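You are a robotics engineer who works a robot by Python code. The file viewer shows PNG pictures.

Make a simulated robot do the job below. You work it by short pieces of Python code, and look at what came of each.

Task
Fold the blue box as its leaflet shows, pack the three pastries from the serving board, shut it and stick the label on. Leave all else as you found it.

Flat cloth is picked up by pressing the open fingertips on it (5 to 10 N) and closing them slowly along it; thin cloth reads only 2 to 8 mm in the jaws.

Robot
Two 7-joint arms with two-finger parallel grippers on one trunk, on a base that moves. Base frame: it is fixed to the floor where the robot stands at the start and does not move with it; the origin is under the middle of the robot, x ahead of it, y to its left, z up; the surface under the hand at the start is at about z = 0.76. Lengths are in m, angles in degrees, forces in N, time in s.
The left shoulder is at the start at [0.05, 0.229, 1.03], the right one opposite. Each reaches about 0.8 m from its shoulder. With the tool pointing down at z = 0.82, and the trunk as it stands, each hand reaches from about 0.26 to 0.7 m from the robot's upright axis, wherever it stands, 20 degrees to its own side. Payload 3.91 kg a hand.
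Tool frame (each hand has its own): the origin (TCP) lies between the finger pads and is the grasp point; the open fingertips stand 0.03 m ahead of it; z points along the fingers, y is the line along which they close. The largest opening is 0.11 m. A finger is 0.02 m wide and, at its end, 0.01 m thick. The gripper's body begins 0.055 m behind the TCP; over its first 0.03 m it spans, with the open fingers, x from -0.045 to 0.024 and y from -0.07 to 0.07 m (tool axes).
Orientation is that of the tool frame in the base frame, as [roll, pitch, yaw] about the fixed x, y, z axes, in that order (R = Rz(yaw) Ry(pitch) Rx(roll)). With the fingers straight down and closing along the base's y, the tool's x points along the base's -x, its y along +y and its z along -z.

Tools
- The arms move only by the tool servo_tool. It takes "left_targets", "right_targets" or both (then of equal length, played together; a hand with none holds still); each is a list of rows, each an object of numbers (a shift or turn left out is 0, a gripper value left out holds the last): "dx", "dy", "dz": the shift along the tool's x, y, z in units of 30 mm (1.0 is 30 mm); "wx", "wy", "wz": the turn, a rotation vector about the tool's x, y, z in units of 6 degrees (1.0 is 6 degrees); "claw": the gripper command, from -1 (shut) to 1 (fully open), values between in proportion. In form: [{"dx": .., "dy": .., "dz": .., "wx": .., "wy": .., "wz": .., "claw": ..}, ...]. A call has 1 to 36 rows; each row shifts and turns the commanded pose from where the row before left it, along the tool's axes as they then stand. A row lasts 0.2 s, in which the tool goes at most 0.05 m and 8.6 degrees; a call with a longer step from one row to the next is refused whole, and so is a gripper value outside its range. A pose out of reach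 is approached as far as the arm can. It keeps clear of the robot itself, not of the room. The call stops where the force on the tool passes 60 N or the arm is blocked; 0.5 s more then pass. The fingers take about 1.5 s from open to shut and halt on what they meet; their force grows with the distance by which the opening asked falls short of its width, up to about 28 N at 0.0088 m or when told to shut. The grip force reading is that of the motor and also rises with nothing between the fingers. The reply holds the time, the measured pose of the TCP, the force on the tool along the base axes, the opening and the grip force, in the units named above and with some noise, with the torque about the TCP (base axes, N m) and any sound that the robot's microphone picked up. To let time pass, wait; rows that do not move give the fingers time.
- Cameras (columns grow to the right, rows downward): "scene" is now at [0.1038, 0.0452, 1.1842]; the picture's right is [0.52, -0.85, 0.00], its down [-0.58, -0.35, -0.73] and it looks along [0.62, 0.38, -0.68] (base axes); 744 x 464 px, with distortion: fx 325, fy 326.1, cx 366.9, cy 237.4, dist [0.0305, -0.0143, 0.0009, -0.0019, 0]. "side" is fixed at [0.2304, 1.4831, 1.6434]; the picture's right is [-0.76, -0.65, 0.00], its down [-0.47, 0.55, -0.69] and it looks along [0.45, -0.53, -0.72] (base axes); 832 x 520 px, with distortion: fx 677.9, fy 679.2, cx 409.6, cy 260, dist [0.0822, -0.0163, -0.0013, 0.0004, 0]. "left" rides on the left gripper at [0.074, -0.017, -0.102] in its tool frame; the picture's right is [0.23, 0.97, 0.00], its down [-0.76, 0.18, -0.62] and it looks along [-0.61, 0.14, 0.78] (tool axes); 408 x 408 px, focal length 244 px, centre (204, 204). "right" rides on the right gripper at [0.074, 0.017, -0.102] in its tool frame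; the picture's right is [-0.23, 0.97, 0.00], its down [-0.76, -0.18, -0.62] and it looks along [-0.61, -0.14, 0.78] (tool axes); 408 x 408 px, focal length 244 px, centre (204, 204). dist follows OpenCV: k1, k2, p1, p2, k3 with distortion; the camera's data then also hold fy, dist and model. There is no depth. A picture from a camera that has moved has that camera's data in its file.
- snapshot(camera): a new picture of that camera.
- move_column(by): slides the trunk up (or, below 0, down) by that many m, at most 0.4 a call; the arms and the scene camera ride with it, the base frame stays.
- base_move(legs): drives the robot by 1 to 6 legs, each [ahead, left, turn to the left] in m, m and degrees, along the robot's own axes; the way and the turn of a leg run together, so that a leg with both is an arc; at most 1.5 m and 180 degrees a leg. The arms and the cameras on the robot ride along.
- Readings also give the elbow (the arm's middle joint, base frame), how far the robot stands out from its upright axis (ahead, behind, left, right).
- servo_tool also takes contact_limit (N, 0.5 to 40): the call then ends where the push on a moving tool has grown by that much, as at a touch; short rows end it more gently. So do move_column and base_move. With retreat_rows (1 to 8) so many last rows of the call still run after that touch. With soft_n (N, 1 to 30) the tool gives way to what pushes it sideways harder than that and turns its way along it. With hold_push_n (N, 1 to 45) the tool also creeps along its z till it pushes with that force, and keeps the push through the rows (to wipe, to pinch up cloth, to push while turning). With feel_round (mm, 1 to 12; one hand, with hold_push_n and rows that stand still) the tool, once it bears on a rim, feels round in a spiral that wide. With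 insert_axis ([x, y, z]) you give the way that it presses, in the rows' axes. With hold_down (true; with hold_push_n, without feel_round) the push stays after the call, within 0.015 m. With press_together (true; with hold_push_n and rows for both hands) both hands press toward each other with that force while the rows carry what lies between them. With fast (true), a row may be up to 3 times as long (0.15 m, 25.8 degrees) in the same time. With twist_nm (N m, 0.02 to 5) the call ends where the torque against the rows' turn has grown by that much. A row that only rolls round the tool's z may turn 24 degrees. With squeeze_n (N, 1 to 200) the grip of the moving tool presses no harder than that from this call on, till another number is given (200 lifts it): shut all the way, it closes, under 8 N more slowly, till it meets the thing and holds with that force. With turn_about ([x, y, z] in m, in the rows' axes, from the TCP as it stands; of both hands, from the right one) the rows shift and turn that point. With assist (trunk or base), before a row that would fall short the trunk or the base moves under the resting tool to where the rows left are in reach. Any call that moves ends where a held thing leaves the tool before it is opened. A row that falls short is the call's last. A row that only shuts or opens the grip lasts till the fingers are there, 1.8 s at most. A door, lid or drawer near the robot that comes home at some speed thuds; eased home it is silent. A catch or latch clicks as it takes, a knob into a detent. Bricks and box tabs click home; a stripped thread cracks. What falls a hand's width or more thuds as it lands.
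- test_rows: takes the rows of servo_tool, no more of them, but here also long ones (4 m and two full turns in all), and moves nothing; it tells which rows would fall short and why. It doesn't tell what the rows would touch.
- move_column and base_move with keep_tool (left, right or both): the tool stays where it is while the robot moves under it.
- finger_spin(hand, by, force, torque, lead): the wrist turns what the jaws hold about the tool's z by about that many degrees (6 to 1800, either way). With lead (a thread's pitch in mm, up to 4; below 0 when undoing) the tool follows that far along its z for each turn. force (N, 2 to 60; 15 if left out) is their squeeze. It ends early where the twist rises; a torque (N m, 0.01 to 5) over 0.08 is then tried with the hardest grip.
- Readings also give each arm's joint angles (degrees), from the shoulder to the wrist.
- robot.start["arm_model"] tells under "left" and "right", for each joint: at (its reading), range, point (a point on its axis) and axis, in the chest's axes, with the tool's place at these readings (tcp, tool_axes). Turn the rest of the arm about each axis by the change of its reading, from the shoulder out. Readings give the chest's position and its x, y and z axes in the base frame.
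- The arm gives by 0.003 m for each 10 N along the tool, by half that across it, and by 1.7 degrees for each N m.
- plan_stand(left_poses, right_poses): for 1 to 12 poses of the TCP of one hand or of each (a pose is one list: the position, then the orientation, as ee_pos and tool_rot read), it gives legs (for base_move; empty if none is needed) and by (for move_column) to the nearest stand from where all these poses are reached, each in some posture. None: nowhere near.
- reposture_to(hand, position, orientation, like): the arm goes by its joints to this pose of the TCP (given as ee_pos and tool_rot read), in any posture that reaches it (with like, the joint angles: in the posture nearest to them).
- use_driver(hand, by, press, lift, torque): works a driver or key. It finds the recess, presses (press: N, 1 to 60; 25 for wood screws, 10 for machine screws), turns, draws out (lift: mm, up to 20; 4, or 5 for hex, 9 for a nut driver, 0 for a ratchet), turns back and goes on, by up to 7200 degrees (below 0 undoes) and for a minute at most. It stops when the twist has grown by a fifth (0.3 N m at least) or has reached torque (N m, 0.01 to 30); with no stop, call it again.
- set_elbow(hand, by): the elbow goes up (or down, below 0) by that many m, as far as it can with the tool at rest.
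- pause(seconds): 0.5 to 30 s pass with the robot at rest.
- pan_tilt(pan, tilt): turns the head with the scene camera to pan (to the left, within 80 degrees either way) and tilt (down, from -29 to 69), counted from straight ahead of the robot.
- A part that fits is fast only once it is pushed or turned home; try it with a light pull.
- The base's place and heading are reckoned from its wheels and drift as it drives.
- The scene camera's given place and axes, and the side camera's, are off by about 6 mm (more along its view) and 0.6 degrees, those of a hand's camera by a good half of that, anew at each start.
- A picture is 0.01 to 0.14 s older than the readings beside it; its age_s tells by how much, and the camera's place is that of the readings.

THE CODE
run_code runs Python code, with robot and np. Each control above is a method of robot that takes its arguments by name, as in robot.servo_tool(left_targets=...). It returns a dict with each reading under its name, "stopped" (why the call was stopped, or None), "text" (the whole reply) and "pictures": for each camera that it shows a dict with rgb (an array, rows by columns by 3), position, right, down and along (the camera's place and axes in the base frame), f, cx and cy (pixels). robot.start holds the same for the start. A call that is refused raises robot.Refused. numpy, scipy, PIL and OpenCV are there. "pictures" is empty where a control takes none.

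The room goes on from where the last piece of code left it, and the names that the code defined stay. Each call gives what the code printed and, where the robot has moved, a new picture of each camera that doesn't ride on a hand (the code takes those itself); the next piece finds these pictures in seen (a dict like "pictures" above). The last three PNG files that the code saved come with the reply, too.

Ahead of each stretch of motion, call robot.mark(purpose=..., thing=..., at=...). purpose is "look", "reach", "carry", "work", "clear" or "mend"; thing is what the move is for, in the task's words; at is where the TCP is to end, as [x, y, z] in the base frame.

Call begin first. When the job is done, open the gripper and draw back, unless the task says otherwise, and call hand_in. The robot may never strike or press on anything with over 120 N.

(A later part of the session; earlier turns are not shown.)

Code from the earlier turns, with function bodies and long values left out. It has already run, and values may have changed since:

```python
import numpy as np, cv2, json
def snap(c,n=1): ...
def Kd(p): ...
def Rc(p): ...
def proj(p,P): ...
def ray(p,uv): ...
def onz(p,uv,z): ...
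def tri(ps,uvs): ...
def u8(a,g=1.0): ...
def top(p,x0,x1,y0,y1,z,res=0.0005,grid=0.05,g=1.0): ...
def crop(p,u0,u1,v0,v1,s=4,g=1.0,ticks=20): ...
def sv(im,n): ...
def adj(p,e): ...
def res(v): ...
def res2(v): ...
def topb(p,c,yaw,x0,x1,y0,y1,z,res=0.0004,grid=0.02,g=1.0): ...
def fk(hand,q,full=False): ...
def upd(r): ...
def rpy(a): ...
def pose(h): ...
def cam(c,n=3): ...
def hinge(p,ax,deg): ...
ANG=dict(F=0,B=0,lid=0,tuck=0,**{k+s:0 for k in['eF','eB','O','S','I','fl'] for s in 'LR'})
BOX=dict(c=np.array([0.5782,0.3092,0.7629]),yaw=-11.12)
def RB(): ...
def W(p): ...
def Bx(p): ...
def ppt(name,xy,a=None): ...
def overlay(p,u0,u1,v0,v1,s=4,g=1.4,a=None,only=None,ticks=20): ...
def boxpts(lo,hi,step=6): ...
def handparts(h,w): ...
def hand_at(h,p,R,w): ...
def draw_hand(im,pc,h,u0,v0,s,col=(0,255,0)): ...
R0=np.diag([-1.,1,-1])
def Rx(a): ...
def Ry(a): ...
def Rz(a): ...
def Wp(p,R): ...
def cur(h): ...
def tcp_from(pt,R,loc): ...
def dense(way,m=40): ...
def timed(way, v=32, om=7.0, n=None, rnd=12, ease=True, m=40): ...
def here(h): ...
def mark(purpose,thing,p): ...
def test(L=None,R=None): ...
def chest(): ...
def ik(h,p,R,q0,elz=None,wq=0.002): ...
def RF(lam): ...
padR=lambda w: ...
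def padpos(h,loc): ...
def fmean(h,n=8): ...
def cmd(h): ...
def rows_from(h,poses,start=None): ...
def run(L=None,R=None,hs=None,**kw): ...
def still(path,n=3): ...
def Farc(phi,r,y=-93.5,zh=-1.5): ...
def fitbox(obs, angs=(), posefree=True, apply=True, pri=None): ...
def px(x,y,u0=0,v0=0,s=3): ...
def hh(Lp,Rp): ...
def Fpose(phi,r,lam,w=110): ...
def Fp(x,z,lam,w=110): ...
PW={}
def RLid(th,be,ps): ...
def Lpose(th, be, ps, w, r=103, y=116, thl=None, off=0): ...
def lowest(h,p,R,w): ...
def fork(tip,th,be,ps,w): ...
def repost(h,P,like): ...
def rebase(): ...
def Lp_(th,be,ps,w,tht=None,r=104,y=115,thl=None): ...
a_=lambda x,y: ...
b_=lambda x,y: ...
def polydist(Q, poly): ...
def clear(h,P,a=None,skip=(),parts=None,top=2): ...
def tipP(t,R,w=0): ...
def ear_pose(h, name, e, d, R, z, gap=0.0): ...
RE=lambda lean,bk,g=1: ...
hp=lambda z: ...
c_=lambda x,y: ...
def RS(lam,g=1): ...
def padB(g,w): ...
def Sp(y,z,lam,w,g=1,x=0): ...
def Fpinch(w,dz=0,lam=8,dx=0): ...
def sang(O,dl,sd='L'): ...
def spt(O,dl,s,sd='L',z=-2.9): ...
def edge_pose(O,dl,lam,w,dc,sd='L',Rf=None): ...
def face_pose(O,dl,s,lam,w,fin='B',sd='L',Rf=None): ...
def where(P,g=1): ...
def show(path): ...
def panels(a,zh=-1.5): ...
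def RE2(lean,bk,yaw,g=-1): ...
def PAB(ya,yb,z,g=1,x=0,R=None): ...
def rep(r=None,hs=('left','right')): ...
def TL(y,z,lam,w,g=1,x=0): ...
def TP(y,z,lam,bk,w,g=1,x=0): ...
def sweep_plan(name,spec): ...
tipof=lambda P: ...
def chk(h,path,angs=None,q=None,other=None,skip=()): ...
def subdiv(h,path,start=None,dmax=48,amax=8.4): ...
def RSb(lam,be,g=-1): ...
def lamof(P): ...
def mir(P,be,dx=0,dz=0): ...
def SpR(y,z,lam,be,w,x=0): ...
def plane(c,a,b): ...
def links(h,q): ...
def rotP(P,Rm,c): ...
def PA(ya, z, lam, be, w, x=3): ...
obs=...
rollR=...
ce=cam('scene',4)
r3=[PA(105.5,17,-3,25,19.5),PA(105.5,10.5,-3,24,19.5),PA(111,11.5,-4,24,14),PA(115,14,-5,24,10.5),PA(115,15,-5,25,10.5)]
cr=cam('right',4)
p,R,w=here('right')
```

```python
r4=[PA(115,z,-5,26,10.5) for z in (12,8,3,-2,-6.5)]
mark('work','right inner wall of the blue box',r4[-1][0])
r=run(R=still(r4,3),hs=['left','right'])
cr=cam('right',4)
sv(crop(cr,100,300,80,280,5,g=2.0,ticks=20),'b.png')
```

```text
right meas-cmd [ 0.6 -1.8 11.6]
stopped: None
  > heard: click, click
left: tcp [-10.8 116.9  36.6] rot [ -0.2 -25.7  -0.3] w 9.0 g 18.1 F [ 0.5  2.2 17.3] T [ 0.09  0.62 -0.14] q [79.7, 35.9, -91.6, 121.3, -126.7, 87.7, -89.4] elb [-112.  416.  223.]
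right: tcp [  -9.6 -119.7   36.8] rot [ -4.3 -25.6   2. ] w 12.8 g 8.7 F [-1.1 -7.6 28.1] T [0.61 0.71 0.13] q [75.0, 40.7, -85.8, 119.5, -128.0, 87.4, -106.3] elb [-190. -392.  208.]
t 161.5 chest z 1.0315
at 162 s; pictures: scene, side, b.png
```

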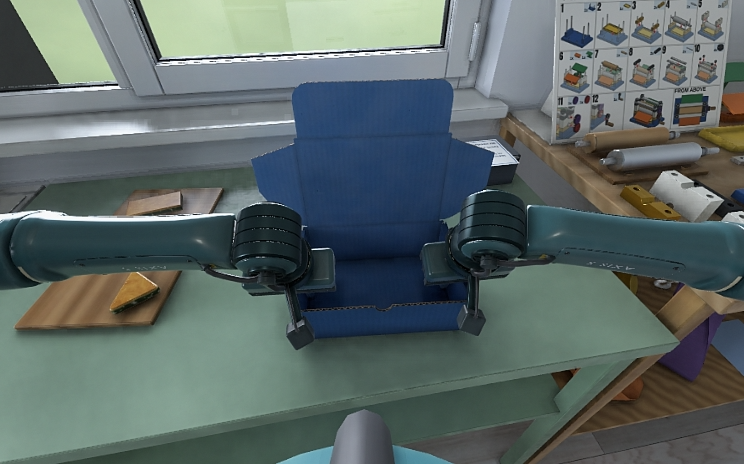

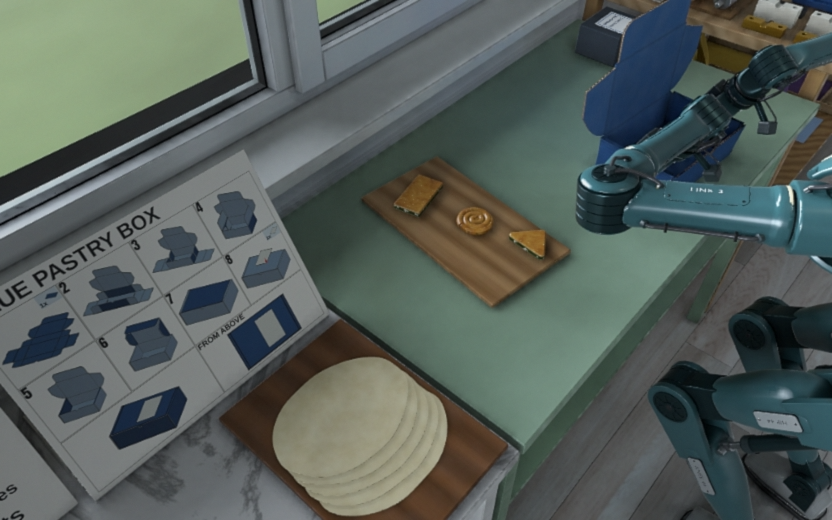

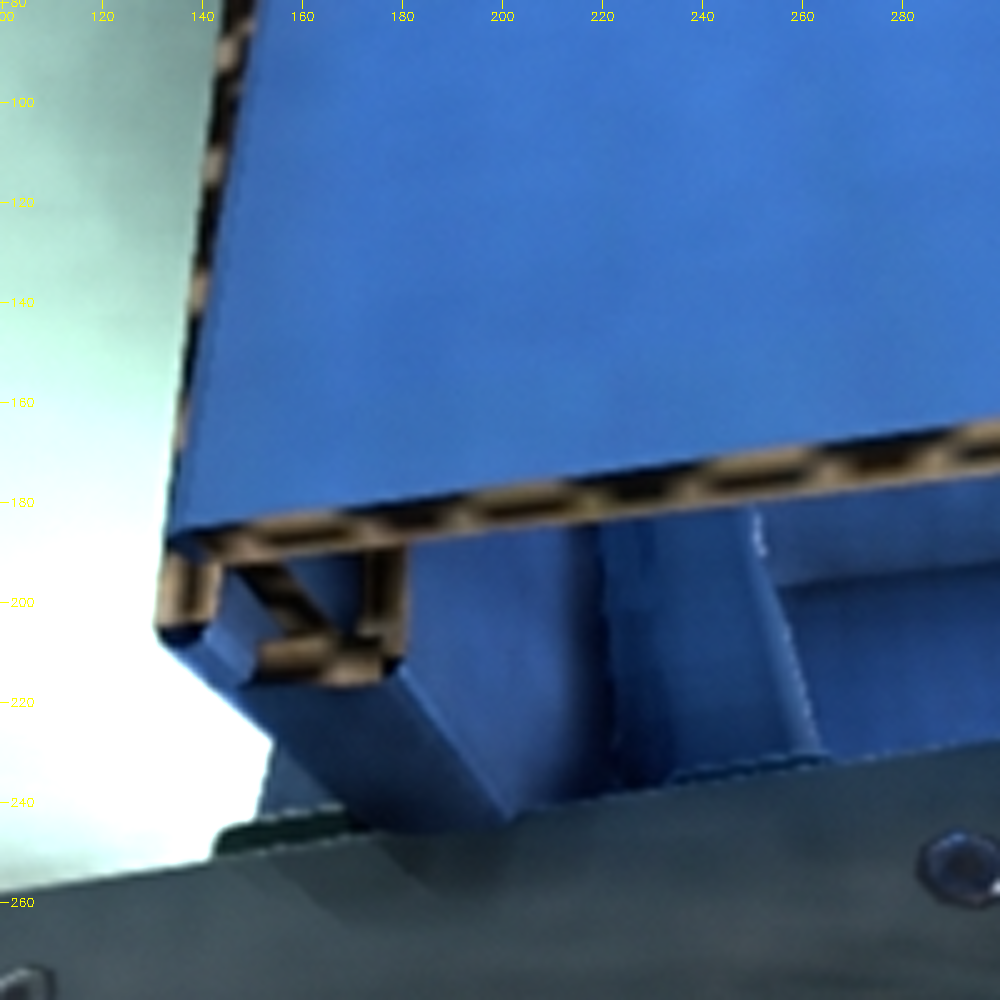

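```python
ANG.update(OR=90,SR=90,IR=91.2,B=85.5)
print({k:np.round(v,4) for k,v in PW.items()})
for k,v in PW.items():
    v=np.atleast_2d(v); 
    if v.shape[1]==2: v=np.c_[v,np.full(len(v),0.782)]
    print(k,np.round(Bx(v)))
cs=cam('side',6)
sv(crop(cs,370,590,150,300,5,g=1.4),'a.png')
```

```text
{'r_fl': array([0.8773, 0.767 , 0.7819]), 'r_fr': array([0.8965, 0.6698, 0.7821]), 'r_nr': array([0.8441, 0.6575, 0.7815]), 'r_nl': array([0.8247, 0.7561, 0.7817]), 'sw': array([0.7353, 0.6983, 0.7812]), 't_far': array([0.665 , 0.6923, 0.7809]), 't_r': array([0.6195, 0.6418, 0.7816]), 't_n': array([0.5848, 0.7005, 0.783 ]), 'b_nr': array([0.5634, 0.6418, 0.7676]), 'b_nl': array([0.5951, 0.8389, 0.7667]), 'b_fr': array([0.9162, 0.5883, 0.7681]), 'b_fl': array([0.9475, 0.7834, 0.7664])}
r_fl [[264. 498.  20.]]
r_fr [[294. 404.  20.]]
r_nr [[244. 385.  19.]]
r_nl [[213. 481.  19.]]
sw [[131. 413.  19.]]
t_far [[ 62. 399.  18.]]
t_r [[ 22. 344.  19.]]
t_n [[-19. 398.  21.]]
b_nr [[-33. 338.   5.]]
b_nl [[-25. 537.   4.]]
b_fr [[323. 325.   6.]]
b_fl [[332. 522.   4.]]
at 162 s; pictures: a.png
```

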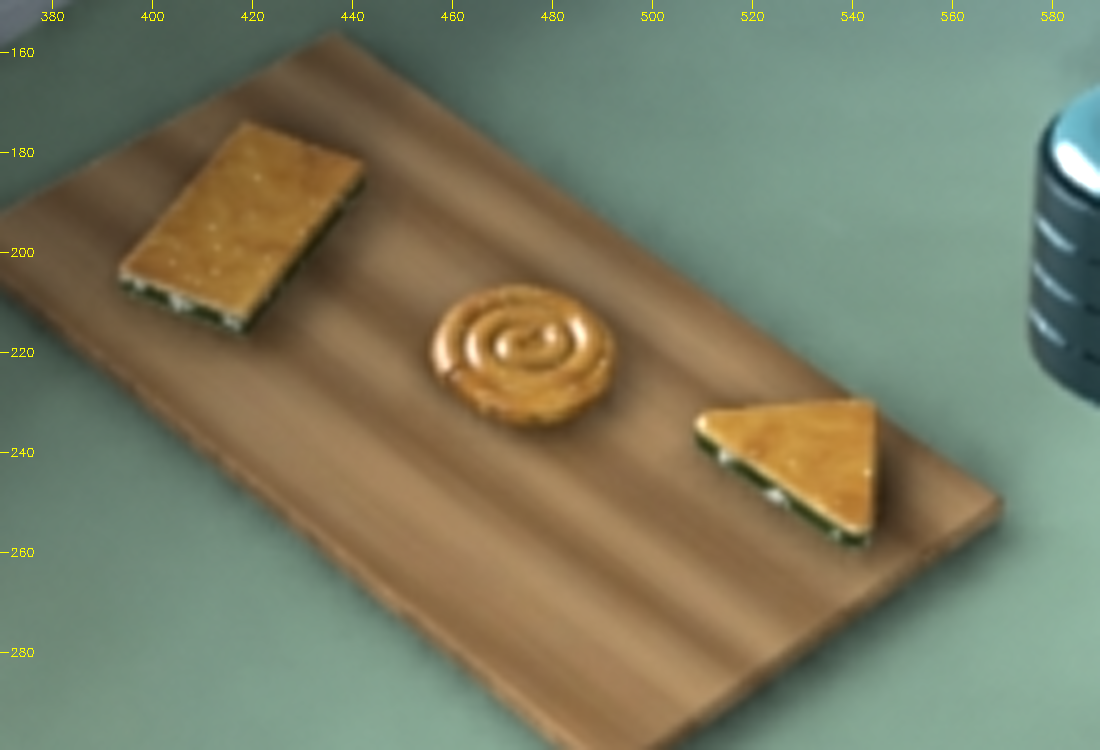

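```python
pl,Rl,_=here('left'); pr,Rr,_=here('right')
triC=np.array([21.7,371.3,7.5])
preT=tipP(triC+[0,0,52],R0,80)
Rl0=RE(0,26,1); Rr0=RSb(0,26)
tl_=tipof(here('left')); tr_=tipof(here('right'))
L1=[(pl+[0,0,-3],Rl0,9),tipP([tl_[0],117,14],Rl0,22),tipP([tl_[0],117,26],Rl0,32)]
R1=[(pr+[0,1,-3],Rr,13),tipP([tr_[0],-118,14],RSb(-2,26),24),tipP([tr_[0],-117,26],Rr0,32)]
L2=timed([L1[-1],tipP([0,117,100],RE(0,20,1),34),tipP([10,230,118],RE(0,10,1),60),tipP(triC+[0,-15,90],R0,80),preT],v=38,rnd=22)
waitR=tipP([30,-228,105],RE2(12,0,-90),32)
R2=timed([R1[-1],tipP([0,-117,100],RSb(0,20),32),tipP([10,-165,112],RE2(6,10,-35),32),waitR],v=38,om=7.8,rnd=15)
n=max(len(L2),len(R2)); print(len(L2),len(R2))
q=chk('left',L1+L2); q=chk('right',R1+R2)
```

```text
11 16
0 [  2. 117.   7.] 9 [(0.0, 'IL', 'fm'), (0.0, 'IL', 'mtm')] low 2  [  79.   36.  -92.  121. -127.   88.  -89.] 0.0 [-114.  416.  221.]
1 [  2. 117.  14.] 22 [(3.0, 'SL', 'body'), (4.7, 'OL', 'body')] low 10  [  80.   36.  -91.  122. -126.   88.  -89.] 0.0 [-113.  417.  225.]
2 [  2. 117.  26.] 32 [(10.1, 'IL', 'fm'), (11.5, 'SL', 'fm')] low 22  [  81.   36.  -90.  122. -124.   89.  -89.] 0.0 [-113.  417.  231.]
3 [  2. 117.  43.] 32 [(10.3, 'IL', 'fm'), (11.7, 'SL', 'fm')] low 38  [  83.   36.  -88.  122. -120.   91.  -91.] 0.0 [-111.  417.  240.]
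4 [  1. 117.  74.] 33 [(10.8, 'IL', 'fm'), (12.1, 'SL', 'fm')] low 70  [  86.   36.  -85.  120. -113.   94.  -93.] 0.0 [-109.  416.  256.]
5 [  1. 130. 100.] 37 [(20.1, 'SL', 'fm'), (21.5, 'IL', 'fm')] low 97  [  89.   38.  -81.  119. -106.   96.  -97.] 0.0 [-114.  425.  268.]
6 [  4. 165. 107.] 45 [(30.4, 'SL', 'fm'), (31.2, 'OL', 'fm')] low 105  [  89.   44.  -80.  118. -101.   96. -103.] 0.0 [-131.  452.  270.]
7 [  7. 201. 113.] 53 [(56.3, 'SL', 'fm'), (113.4, 'SL', 'fp')] low 111  [  89.   49.  -78.  116.  -97.   96. -110.] 0.0 [-150.  476.  272.]
8 [ 11. 238. 116.] 61 [(86.0, 'SL', 'fm'), (153.3, 'SL', 'fp')] low 114  [  89.   54.  -77.  114.  -94.   97. -117.] 0.0 [-169.  495.  272.]
9 [ 14. 275. 111.] 67 [(116.0, 'SL', 'fm'), (191.2, 'SL', 'fp')] low 109  [  88.   58.  -77.  111.  -92.   98. -124.] 0.0 [-187.  511.  270.]
10 [ 18. 312. 105.] 73 [(147.7, 'SL', 'fm'), (160.4, 'lid', 'body')] low 104  [  88.   62.  -77.  107.  -90.   98. -131.] 0.0 [-202.  523.  268.]
11 [ 21. 347.  97.] 79 [(178.4, 'SL', 'fm'), (193.5, 'lid', 'body')] low 96  [  87.   65.  -78.  103.  -90.   99. -138.] 0.0 [-214.  531.  266.]
12 [ 22. 365.  75.] 80 [(193.2, 'SL', 'fm'), (211.3, 'lid', 'body')] low 75  [  85.   67.  -79.  101.  -91.   97. -141.] 0.0 [-223.  536.  261.]
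13 [ 22. 371.  60.] 80 [(198.4, 'SL', 'fm'), (217.3, 'lid', 'body')] low 60  [  83.   67.  -80.  101.  -92.   94. -142.] 0.0 [-227.  539.  257.]
0 [   3. -120.    7.] 13 [(0.0, 'IR', 'fp'), (0.0, 'SR', 'body')] low 1  [  75.   41.  -86.  120. -128.   87. -106.] 0.0 [-192. -391.  206.]
1 [   3. -118.   14.] 24 [(2.9, 'SR', 'body'), (4.7, 'IR', 'body')] low 9  [  75.   42.  -85.  120. -128.   86. -106.] 0.0 [-195. -394.  208.]
2 [   3. -117.   26.] 32 [(10.1, 'IR', 'fp'), (11.5, 'SR', 'fp')] low 22  [  76.   43.  -83.  121. -125.   85. -106.] 0.0 [-198. -399.  212.]
3 [   3. -117.   42.] 32 [(10.1, 'IR', 'fp'), (11.5, 'SR', 'fp')] low 38  [  78.   42.  -82.  121. -121.   87. -107.] 0.0 [-195. -398.  220.]
4 [   1. -117.   73.] 32 [(10.1, 'IR', 'fp'), (11.5, 'SR', 'fp')] low 69  [  81.   42.  -79.  119. -114.   91. -109.] 0.0 [-190. -395.  236.]
5 [   1. -120.  100.] 32 [(21.8, 'SR', 'fp'), (22.6, 'IR', 'fp')] low 96  [  84.   41.  -76.  117. -108.   94. -110.] 0.0 [-186. -393.  249.]
6 [   2. -130.  103.] 32 [(24.1, 'SR', 'fp'), (25.5, 'IR', 'fp')] low 98  [  84.   42.  -74.  115. -105.   95. -106.] 0.0 [-191. -397.  248.]
7 [   4. -139.  105.] 32 [(27.7, 'SR', 'fp'), (29.0, 'OR', 'fp')] low 100  [  83.   43.  -73.  113. -102.   95. -102.] 0.0 [-195. -402.  248.]
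8 [   6. -149.  108.] 32 [(32.4, 'SR', 'fp'), (33.6, 'OR', 'fp')] low 102  [  83.   45.  -72.  111. -100.   95.  -98.] 0.0 [-200. -407.  247.]
9 [   9. -159.  110.] 32 [(38.1, 'SR', 'fp'), (39.1, 'OR', 'fp')] low 105  [ 82.  46. -70. 109. -97.  95. -94.] 0.0 [-205. -411.  246.]
10 [  11. -168.  112.] 32 [(37.2, 'flR', 'body'), (44.2, 'SR', 'fp')] low 106  [ 82.  47. -69. 107. -95.  95. -89.] 0.0 [-209. -415.  246.]
11 [  13. -176.  111.] 32 [(33.3, 'flR', 'body'), (49.0, 'SR', 'fp')] low 106  [ 82.  47. -69. 105. -94.  96. -84.] 0.0 [-210. -416.  245.]
12 [  16. -185.  110.] 32 [(27.8, 'flR', 'body'), (55.2, 'OR', 'fp')] low 105  [ 82.  47. -69. 102. -93.  97. -79.] 0.0 [-211. -417.  245.]
13 [  18. -193.  109.] 32 [(27.6, 'flR', 'body'), (43.0, 'flR', 'fp')] low 104  [ 82.  48. -68. 100. -92.  97. -74.] 0.0 [-213. -418.  244.]
14 [  21. -201.  108.] 32 [(28.6, 'flR', 'body'), (44.6, 'flR', 'fp')] low 104  [ 81.  48. -68.  98. -90.  98. -69.] 0.0 [-214. -419.  244.]
15 [  24. -209.  107.] 32 [(26.0, 'flR', 'body'), (44.1, 'flR', 'fp')] low 103  [ 81.  48. -68.  96. -89.  98. -64.] 0.0 [-215. -421.  243.]
16 [  26. -218.  106.] 32 [(28.3, 'flR', 'body'), (46.5, 'flR', 'fp')] low 103  [ 81.  49. -68.  93. -88.  98. -59.] 0.0 [-217. -422.  243.]
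17 [  29. -224.  105.] 32 [(38.5, 'flR', 'body'), (51.5, 'flR', 'fp')] low 103  [ 81.  49. -68.  91. -87.  98. -55.] 0.0 [-218. -423.  242.]
18 [  30. -228.  105.] 32 [(45.5, 'flR', 'body'), (54.9, 'flR', 'cam')] low 103  [ 81.  49. -68.  90. -86.  98. -53.] 0.0 [-219. -423.  242.]
at 162 s; pictures: none, as the robot has not moved
```

```python
waitR=tipP([10,-228,110],RE2(12,0,-55),32)
R2=timed([R1[-1],tipP([0,-117,100],RSb(0,20),32),tipP([4,-165,112],RE2(6,10,-25),32),waitR],v=38,om=7.8,rnd=15)
n=max(len(L2),len(R2)); print(len(L2),len(R2))
L2=timed([L1[-1],tipP([0,117,100],RE(0,20,1),34),tipP([10,230,118],RE(0,10,1),60),tipP(triC+[0,-15,90],R0,80),preT],v=38,rnd=22,n=n)
R2=R2+[R2[-1]]*(n-len(R2))
mark('clear','walls of the blue box',L1[-1][0])
Lp=L1+L2; Rp=R1+R2
mark('reach','triangular pastry',preT[0])
r=run(L=still(Lp,1),R=still(Rp,1))
cl=cam('left',4); ce=cam('scene',6); cs=cam('side',4)
sv(crop(cl,0,408,0,408,2,g=1.0,ticks=40),'a.png'); sv(overlay(ce,230,520,60,360,4,g=1.5),'b.png')
```

```text
11 12
left meas-cmd [ 0.6 -2.   0.8]
right meas-cmd [ 0.4 -1.4  0.7]
stopped: None
left: tcp [ 22.3 369.3  90.3] rot [-0.2 -0.3  0.1] w 79.0 g 0.0 F [ 0.5  0.7 -0.6] T [-0.01  0.01  0.02] q [81.8, 67.4, -78.0, 101.9, -92.3, 94.7, -141.7] elb [-226.  537.  255.]
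right: tcp [  10.4 -235.6  140. ] rot [  7.    9.7 -54.7] w 32.3 g 0.0 F [0.1 0.3 0.8] T [-0.02  0.01  0.  ] q [80.6, 52.4, -67.0, 95.7, -84.8, 98.3, -85.3] elb [-231. -435.  244.]
t 165.9 chest z 1.0324
at 166 s; pictures: scene, side, a.png, b.png
```

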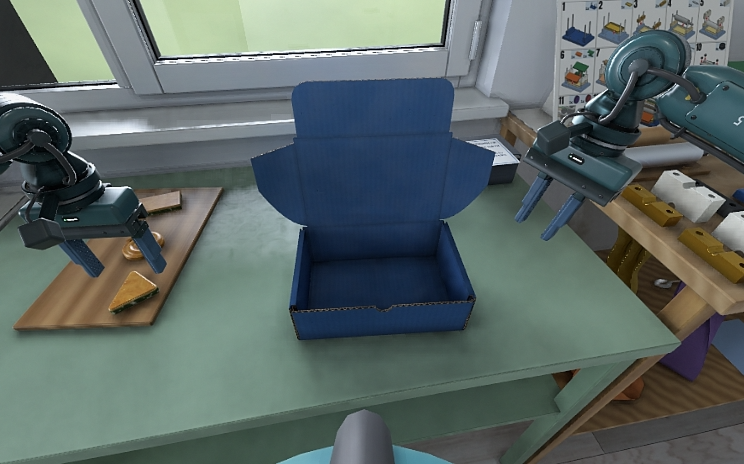

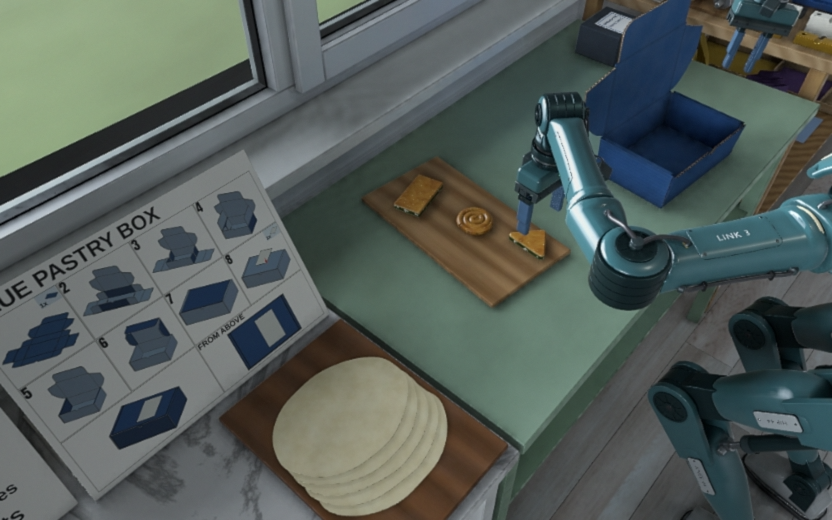

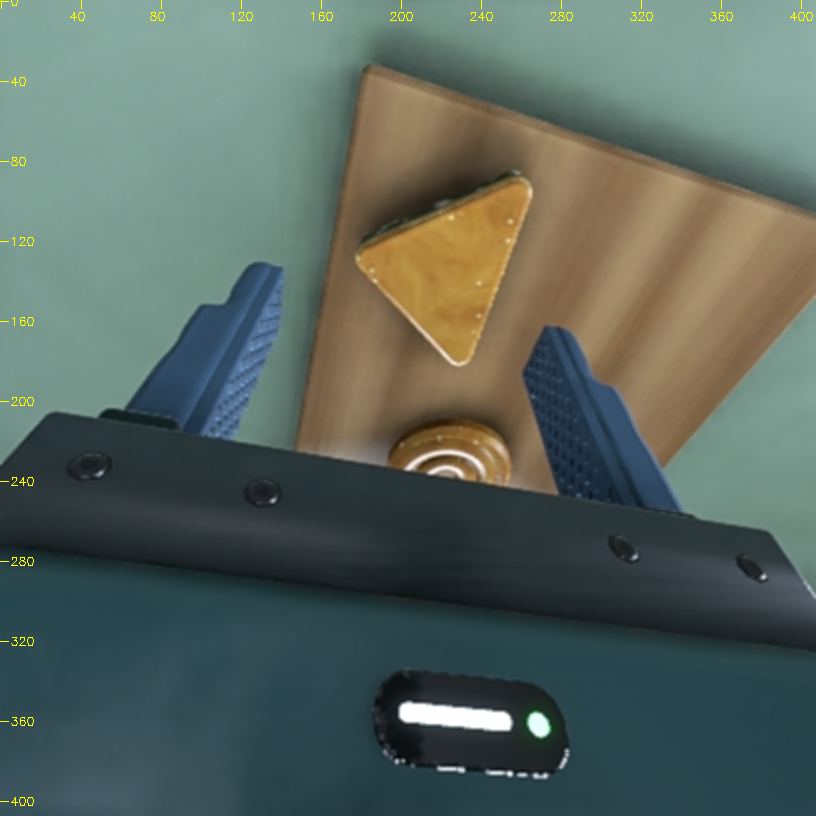

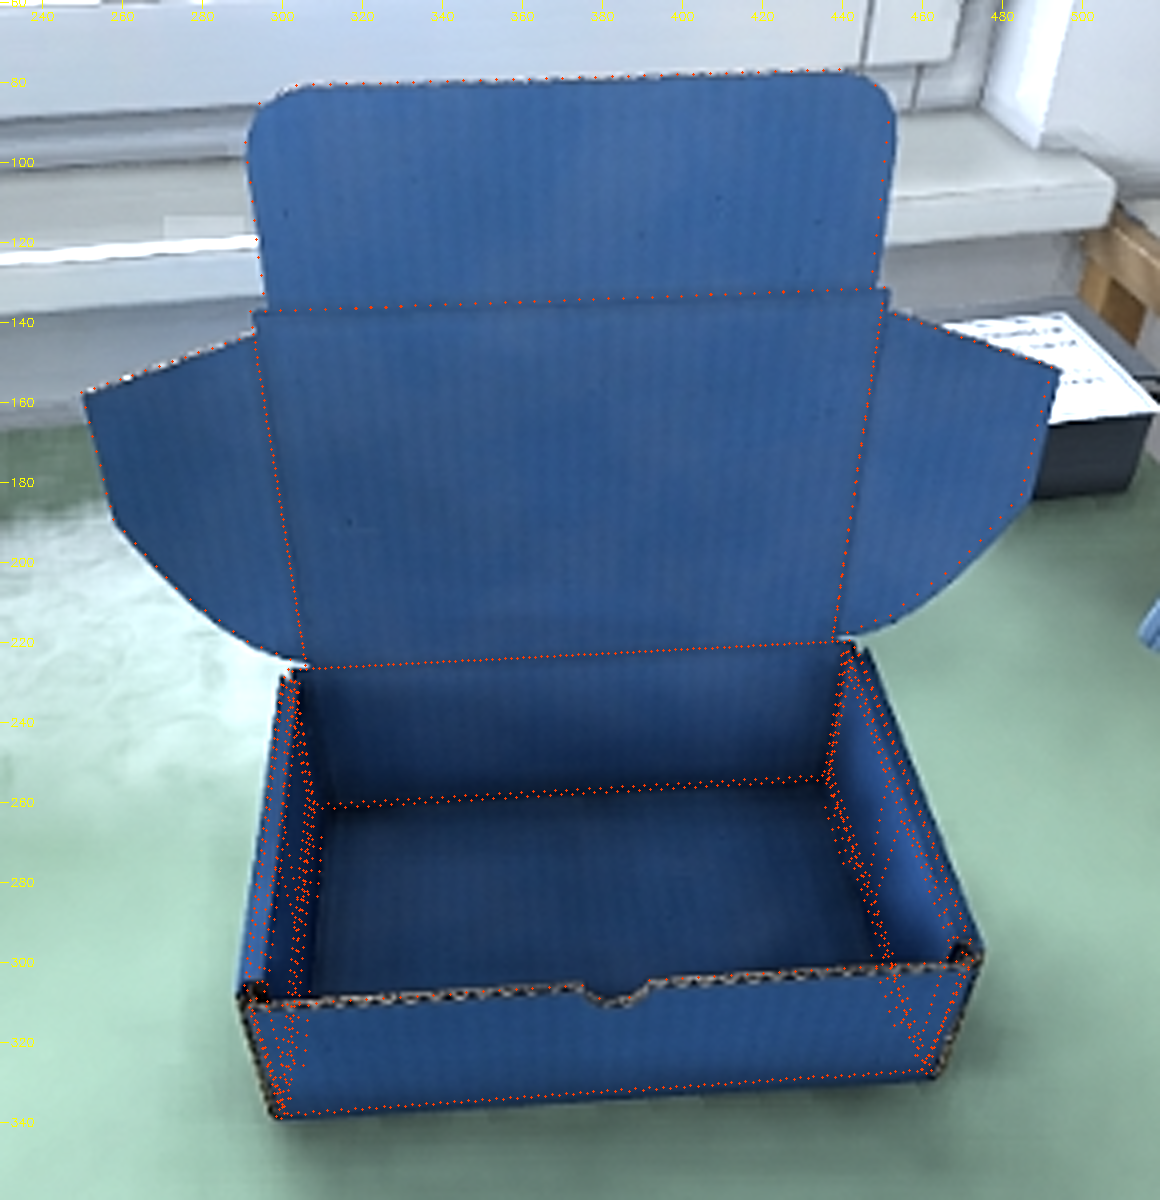

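```python
def top(c,x0,x1,y0,y1,Z,res=0.2,grid=10,g=1.2):
    return topb(c,BOX['c'],BOX['yaw'],x0/1000,x1/1000,y0/1000,y1/1000,BOX['c'][2]+Z/1000,res/1000,grid/1000,g)
sv(top(cl,-45,180,310,470,19.3,0.25,20),'a.png')
X,e=tri([cl,cs,ce],[(178.5,128.0),(544.2,229.5),(158.3,288.5)]); print(Bx(X),e)
sv(crop(ce,90,200,180,330,7,g=1.2),'b.png')
```

```text
[ 22.0783 345.2748  17.229 ] [0.0012519412638119386, 0.002663307756715418, 0.002394121244351321]
at 166 s; pictures: a.png, b.png
```

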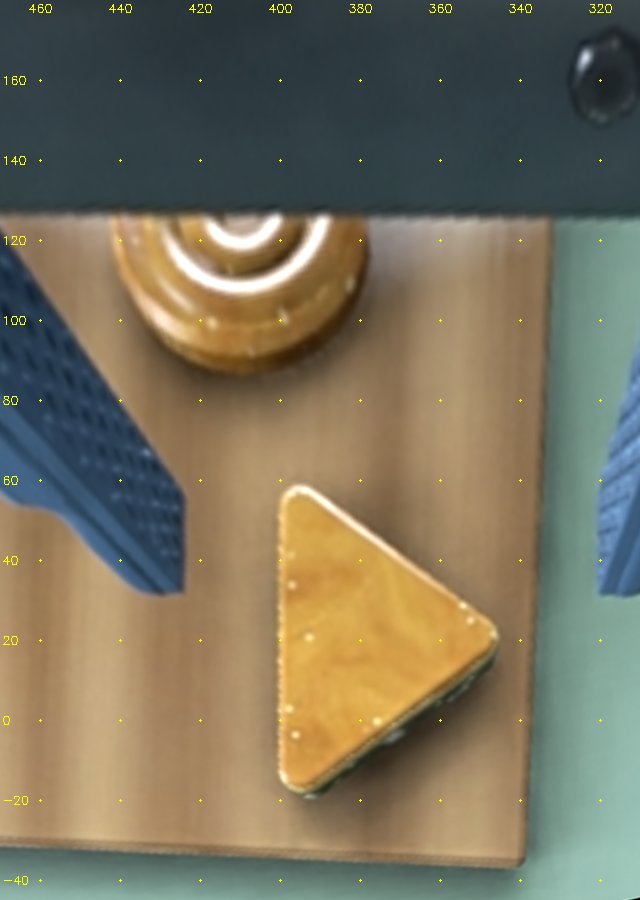

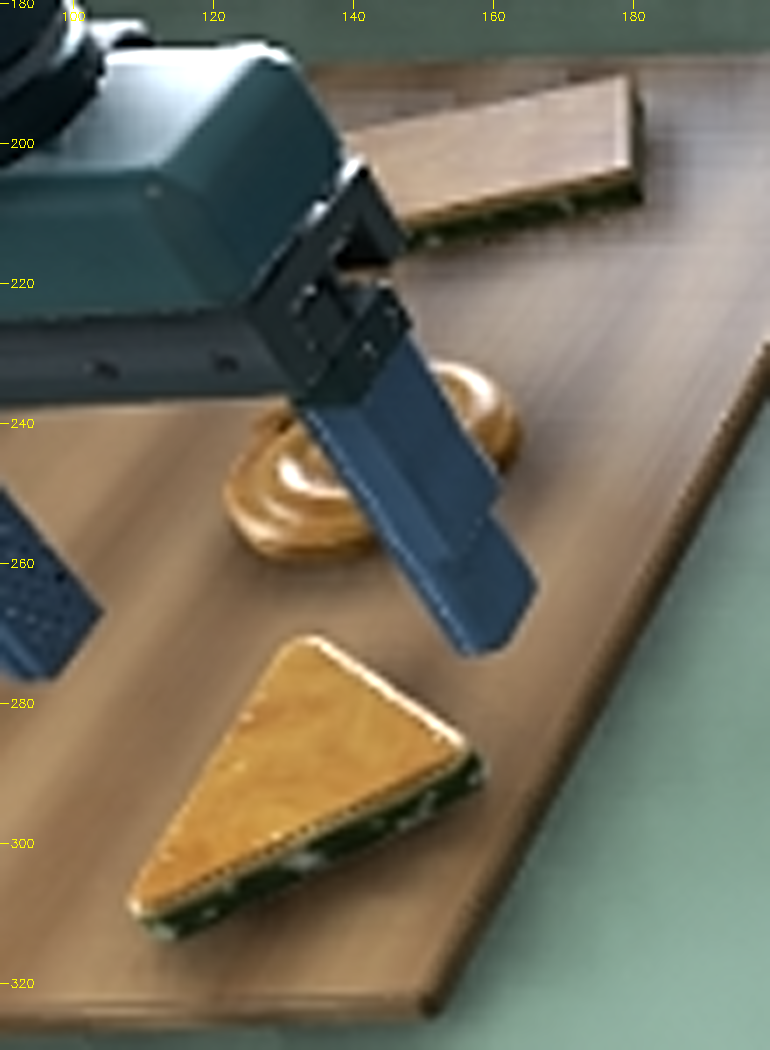

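```python
gT=tipP([20.3,374,8.0],R0,76)
dn=timed([(cmd('left')[0],R0,80),gT],v=24); dn=[(P[0],P[1],None) for P in dn]
mark('reach','triangular pastry',gT[0])
r=run(L=dn+[(gT[0],R0,0)],squeeze_n=4)
print(np.round(tipof(here('left')),1))
cl=cam('left',2); sv(crop(cl,0,408,0,300,2,g=1.0,ticks=40),'a.png')
```

```text
left meas-cmd [ 1.5 -1.8  0.5]
stopped: None
left: tcp [ 21.8 372.2  38.5] rot [-0.2 -0.2  0.1] w 55.6 g 3.2 F [1.  0.4 1. ] T [ 0.   -0.02  0.02] q [76.1, 67.7, -80.2, 101.3, -95.8, 87.8, -142.5] elb [-230.  538.  243.]
t 169.5 chest z 1.0324
[ 21.9 372.1   8.5]
at 170 s; pictures: scene, side, a.png
```

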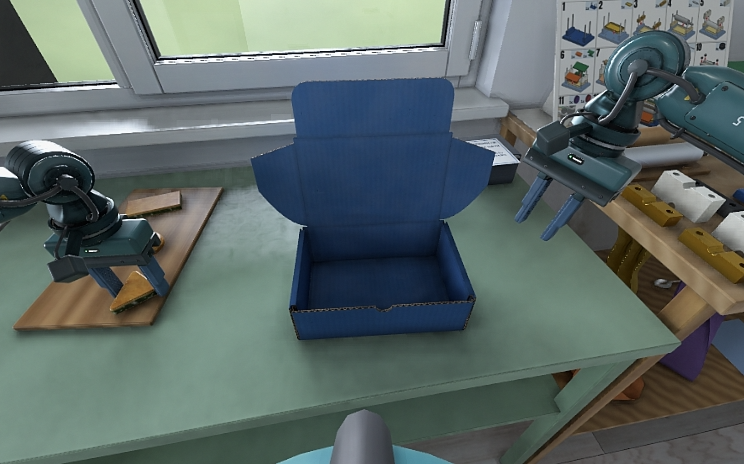

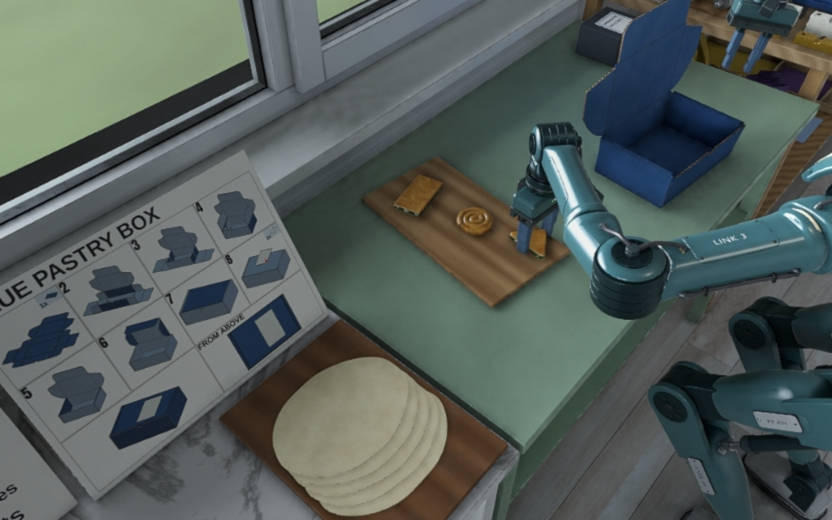

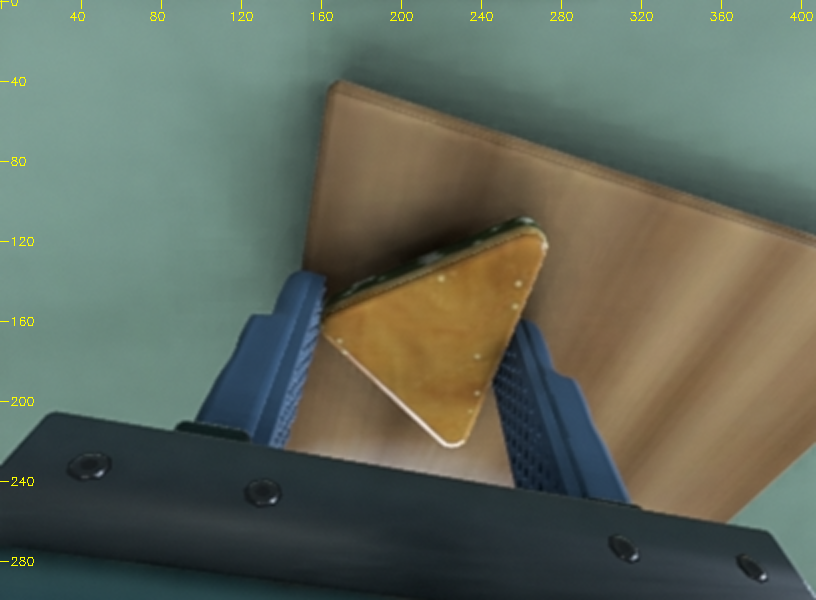

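```python
RY=lambda yaw: Rz(yaw)@R0
plT=tipP([-19.5,48,3.2],RY(90),None)
c0=cmd('left')
way=[(c0[0],c0[1],0),tipP([20,368,55],RY(0),0),tipP([8,280,112],RY(28),0),tipP([-12,130,116],RY(75),0),tipP([-19.5,48,112],RY(90),0),tipP([-19.5,48,22],RY(90),0)]
ca=timed(way,v=34,om=7.5,rnd=22)
ca=[(P[0],P[1],None) for P in ca]+[tipP([-19.5,48,z],RY(90),None) for z in (12,6,3.2)]
def carry_check(path,w,pts):
    # pts: pastry outline in tool axes
    for i,P in enumerate(path):
        Q=P[0]+pts@P[1].T; best=1e9
        for n,(T,pl) in panels(ANG).items():
            if n[0]=='s' or n=='base': continue
            q=(Q-T[:3,3])@T[:3,:3]; best=min(best,np.hypot(polydist(q[:,:2],pl[:,:2]),np.maximum(np.abs(q[:,2]+1.5)-1.4,0)).min())
        print(i,np.round(tipof(P)),'pastry',round(best),clear('left',(P[0],P[1],w),top=1))
carry_check(ca,56,boxpts([-40,-28,19],[40,28,34],8))
mark('carry','triangular pastry',plT[0])
r=run(L=still(ca,2))
print(np.round(tipof(here('left')),1))
cl=cam('left',2); sv(crop(cl,0,408,0,300,2,g=1.3,ticks=40),'a.png')
```

```text
0 [ 20. 372.  23.] pastry 202 [(198.5, 'SL', 'body')]
1 [ 20. 366.  49.] pastry 185 [(204.9, 'SL', 'fm')]
2 [ 17. 347.  69.] pastry 164 [(185.7, 'SL', 'fm')]
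3 [ 14. 324.  84.] pastry 143 [(164.0, 'SL', 'fm')]
4 [ 11. 300.  99.] pastry 124 [(143.0, 'SL', 'fm')]
5 [  8. 277. 110.] pastry 106 [(123.4, 'SL', 'fm')]
6 [  4. 253. 113.] pastry 92 [(103.1, 'SL', 'fm')]
7 [  1. 229. 113.] pastry 69 [(83.5, 'SL', 'fm')]
8 [ -2. 206. 114.] pastry 50 [(65.6, 'SL', 'fm')]
9 [ -5. 182. 115.] pastry 36 [(50.5, 'SL', 'fm')]
10 [ -8. 158. 115.] pastry 34 [(40.7, 'SL', 'fm')]
11 [-11. 133. 116.] pastry 35 [(38.8, 'SL', 'fm')]
12 [-14. 103. 115.] pastry 34 [(37.8, 'SL', 'fp')]
13 [-18.  69. 113.] pastry 32 [(46.9, 'F', 'fp')]
14 [-19.  50.  98.] pastry 29 [(34.9, 'F', 'fp')]
15 [-20.  48.  66.] pastry 23 [(24.8, 'F', 'fp')]
16 [-20.  48.  37.] pastry 24 [(21.1, 'F', 'fp')]
17 [-20.  48.  22.] pastry 24 [(19.6, 'F', 'fp')]
18 [-20.  48.  12.] pastry 24 [(12.1, 'base', 'fm')]
19 [-20.  48.   6.] pastry 24 [(6.1, 'base', 'fm')]
20 [-20.  48.   3.] pastry 24 [(3.3, 'base', 'fm')]
left meas-cmd [-0.   0.5 -1.3]
stopped: None
left: tcp [-19.5  48.5  31.9] rot [-0.2  0.3 89.7] w 55.6 g 3.9 F [-0.  -0.1 -0.5] T [0.03 0.   0.03] q [81.6, 21.3, -88.7, 98.8, -98.0, 89.2, -8.5] elb [-81. 342. 225.]
t 174.2 chest z 1.0335
[-19.4  48.4   1.9]
at 174 s; pictures: scene, side, a.png
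```

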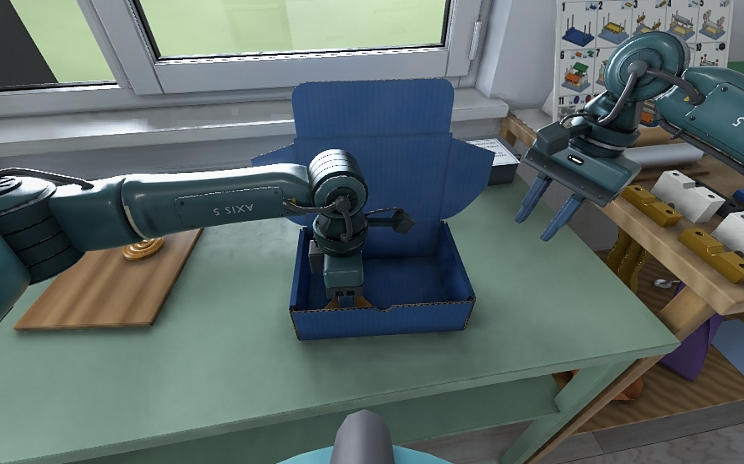

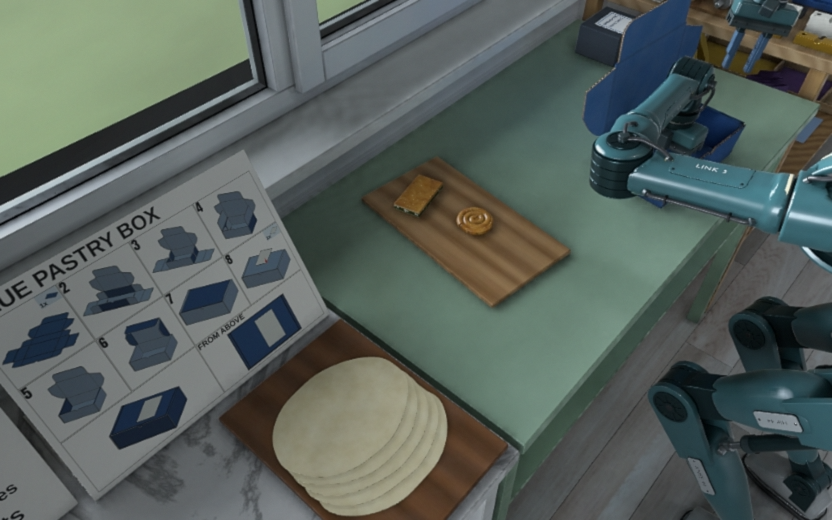

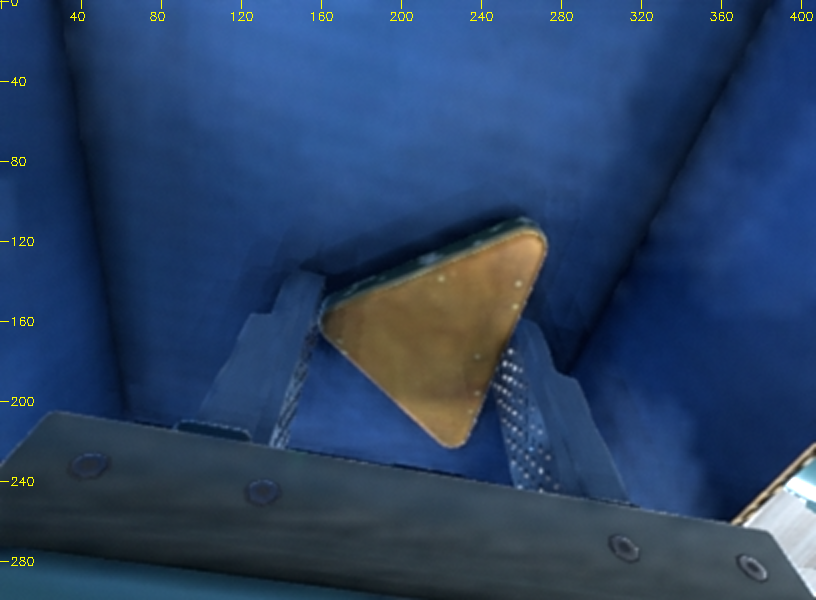

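```python
def RYb(yaw,be): return Rz(yaw)@Ry(-be)@R0
Rrec=RYb(17.8,20); fw=Rz(17.8)@np.array([1.,0,0])
recC=np.array([253.8,442,0])
gR=tipP(recC+3.5*fw+[0,0,11.5],Rrec,110)
preR=tipP(tipof(gR)-14*fw+[0,0,42],Rrec,110)
c0=cmd('left')
rel=[(c0[0],c0[1],62),(c0[0]+[0,0,1],c0[1],68)]
way=[rel[-1],tipP([-19.5,48,104],RY(90),68),tipP([-5,150,114],RYb(72,4),80),tipP([50,300,110],RYb(42,12),105),tipP([190,420,85],RYb(20,19),110),preR]
go=timed(way,v=40,om=7.8,rnd=24)
q=chk('left',go+[gR])
print(robot.test_rows(left_targets=rows_from('left',rel+go+timed([preR,gR])))['text'][:300])
```

```text
0 [-19.  48.  22.] 68 [(13.6, 'F', 'fp'), (21.9, 'base', 'fm')] low 22  [ 83.  21. -87.  99. -96.  91.  -8.] 0.0 [-82. 342. 238.]
1 [-19.  48.  55.] 68 [(16.9, 'F', 'fp'), (54.5, 'SL', 'fm')] low 55  [ 86.  21. -85.  99. -93.  94.  -8.] 0.0 [-81. 342. 254.]
2 [-19.  51.  92.] 68 [(26.2, 'F', 'fp'), (53.9, 'SL', 'fm')] low 92  [ 90.  21. -82.  99. -89.  97.  -8.] 0.0 [-81. 342. 273.]
3 [-15.  77. 107.] 71 [(36.9, 'SL', 'fp'), (37.3, 'IL', 'fp')] low 107  [ 91.  25. -82. 101. -88. 100. -15.] 0.0 [-86. 362. 281.]
4 [-10. 116. 111.] 76 [(33.2, 'SL', 'fp'), (34.0, 'SL', 'fm')] low 110  [ 92.  31. -81. 104. -88. 101. -25.] 0.0 [-97. 391. 283.]
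5 [ -2. 155. 113.] 81 [(36.9, 'SL', 'fm'), (37.9, 'OL', 'fm')] low 113  [ 92.  36. -81. 105. -88. 102. -36.] 0.0 [-110.  418.  284.]
6 [ 10. 192. 113.] 87 [(33.6, 'flL', 'fm'), (36.8, 'flL', 'mtm')] low 111  [ 92.  42. -82. 106. -90. 103. -48.] 0.0 [-124.  442.  284.]
7 [ 24. 229. 112.] 93 [(32.8, 'flL', 'fm'), (34.4, 'flL', 'mtm')] low 110  [ 93.  46. -82. 106. -93. 102. -60.] 0.0 [-140.  464.  284.]
8 [ 37. 266. 111.] 99 [(43.9, 'flL', 'mtm'), (44.6, 'flL', 'fm')] low 109  [ 93.  51. -83. 106. -96. 101. -73.] 0.0 [-157.  483.  284.]
9 [ 54. 300. 109.] 105 [(59.2, 'flL', 'mtm'), (62.6, 'flL', 'fm')] low 107  [ 93.  55. -84. 104. -98.  99. -86.] 0.0 [-172.  498.  283.]
10 [ 82. 327. 104.] 106 [(76.0, 'flL', 'mtm'), (82.1, 'flL', 'fm')] low 102  [  92.   56.  -85.   99. -101.   95.  -97.] 0.0 [-177.  502.  281.]
11 [111. 353.  99.] 107 [(99.4, 'flL', 'mtm'), (102.5, 'flL', 'body')] low 96  [  92.   56.  -85.   93. -103.   91. -108.] 0.0 [-177.  502.  279.]
12 [141. 378.  94.] 108 [(127.0, 'flL', 'mtm'), (127.3, 'flL', 'body')] low 90  [  91.   56.  -86.   85. -104.   87. -119.] 0.0 [-174.  500.  276.]
13 [171. 404.  88.] 109 [(155.5, 'flL', 'body'), (156.9, 'flL', 'mtm')] low 85  [  90.   54.  -86.   77. -105.   83. -130.] 0.0 [-168.  495.  274.]
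14 [202. 424.  78.] 110 [(175.1, 'flL', 'cam'), (181.2, 'flL', 'body')] low 74  [  89.   51.  -86.   66. -104.   78. -140.] 0.0 [-155.  482.  269.]
15 [229. 434.  62.] 110 [(180.7, 'flL', 'cam'), (204.0, 'flL', 'wrist')] low 59  [  88.   46.  -85.   55. -104.   75. -147.] 0.0 [-138.  461.  263.]
16 [244. 439.  53.] 110 [(188.0, 'flL', 'cam'), (210.2, 'flL', 'wrist')] low 50  [  87.   42.  -85.   48. -103.   73. -151.] 0.0 [-127.  446.  259.]
17 [257. 443.  12.] 110 [(196.4, 'flL', 'cam'), (210.5, 'flL', 'wrist')] low 8  [  83.   37.  -85.   38. -102.   68. -156.] 0.0 [-114.  423.  241.]
every row is in reach
at 174 s; pictures: scene, side
```

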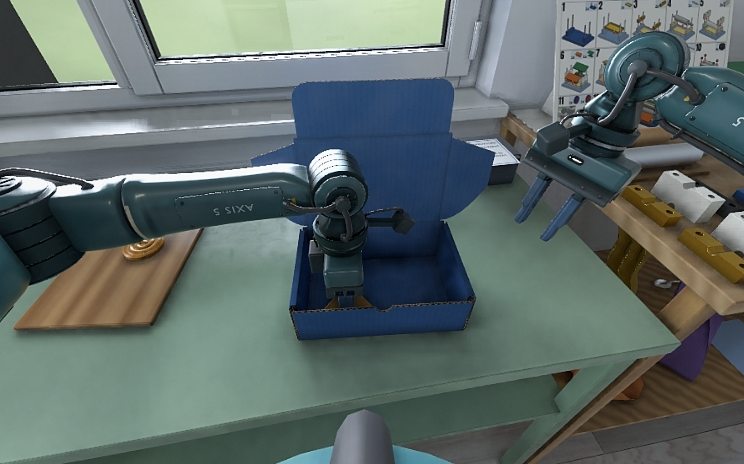

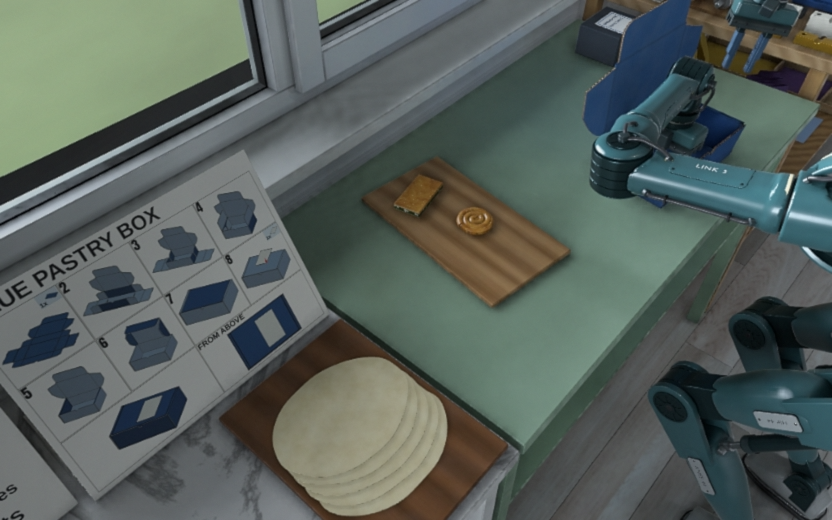

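```python
mark('clear','triangular pastry',c0[0]+[0,0,90])
r=run(L=[(c0[0],c0[1],68)])
way[0]=(c0[0],c0[1],68)
go=timed(way,v=40,om=7.8,rnd=24)
mark('reach','oblong pastry',preR[0])
r=run(L=still(go,1))
cl=cam('left',4); ce=cam('scene',4)
sv(top(cl,90,320,350,530,19.6,0.25,20),'a.png'); sv(crop(cl,0,408,0,300,2,g=1.0,ticks=40),'b.png')
```

```text
left meas-cmd [-0.   0.4 -1.3]
stopped: None
left: tcp [-19.5  48.4  31.9] rot [-0.1 -0.2 89.8] w 67.7 g 0.2 F [-0.1  0.1  0. ] T [ 0.01 -0.01  0.  ] q [81.7, 21.1, -88.8, 98.6, -98.0, 89.4, -8.4] elb [-81. 340. 226.]
t 174.8 chest z 1.0335
left meas-cmd [ 1.6  0.1 -0.2]
stopped: None
left: tcp [235.6 435.7  81.5] rot [ -0.2 -20.1  17.4] w 108.4 g 0.1 F [ 0.  -0.9 -0.1] T [ 0.02 -0.01  0.  ] q [86.2, 42.4, -83.5, 48.0, -104.0, 73.2, -151.7] elb [-128.  449.  256.]
t 178.7 chest z 1.0339
at 179 s; pictures: scene, side, a.png, b.png
```

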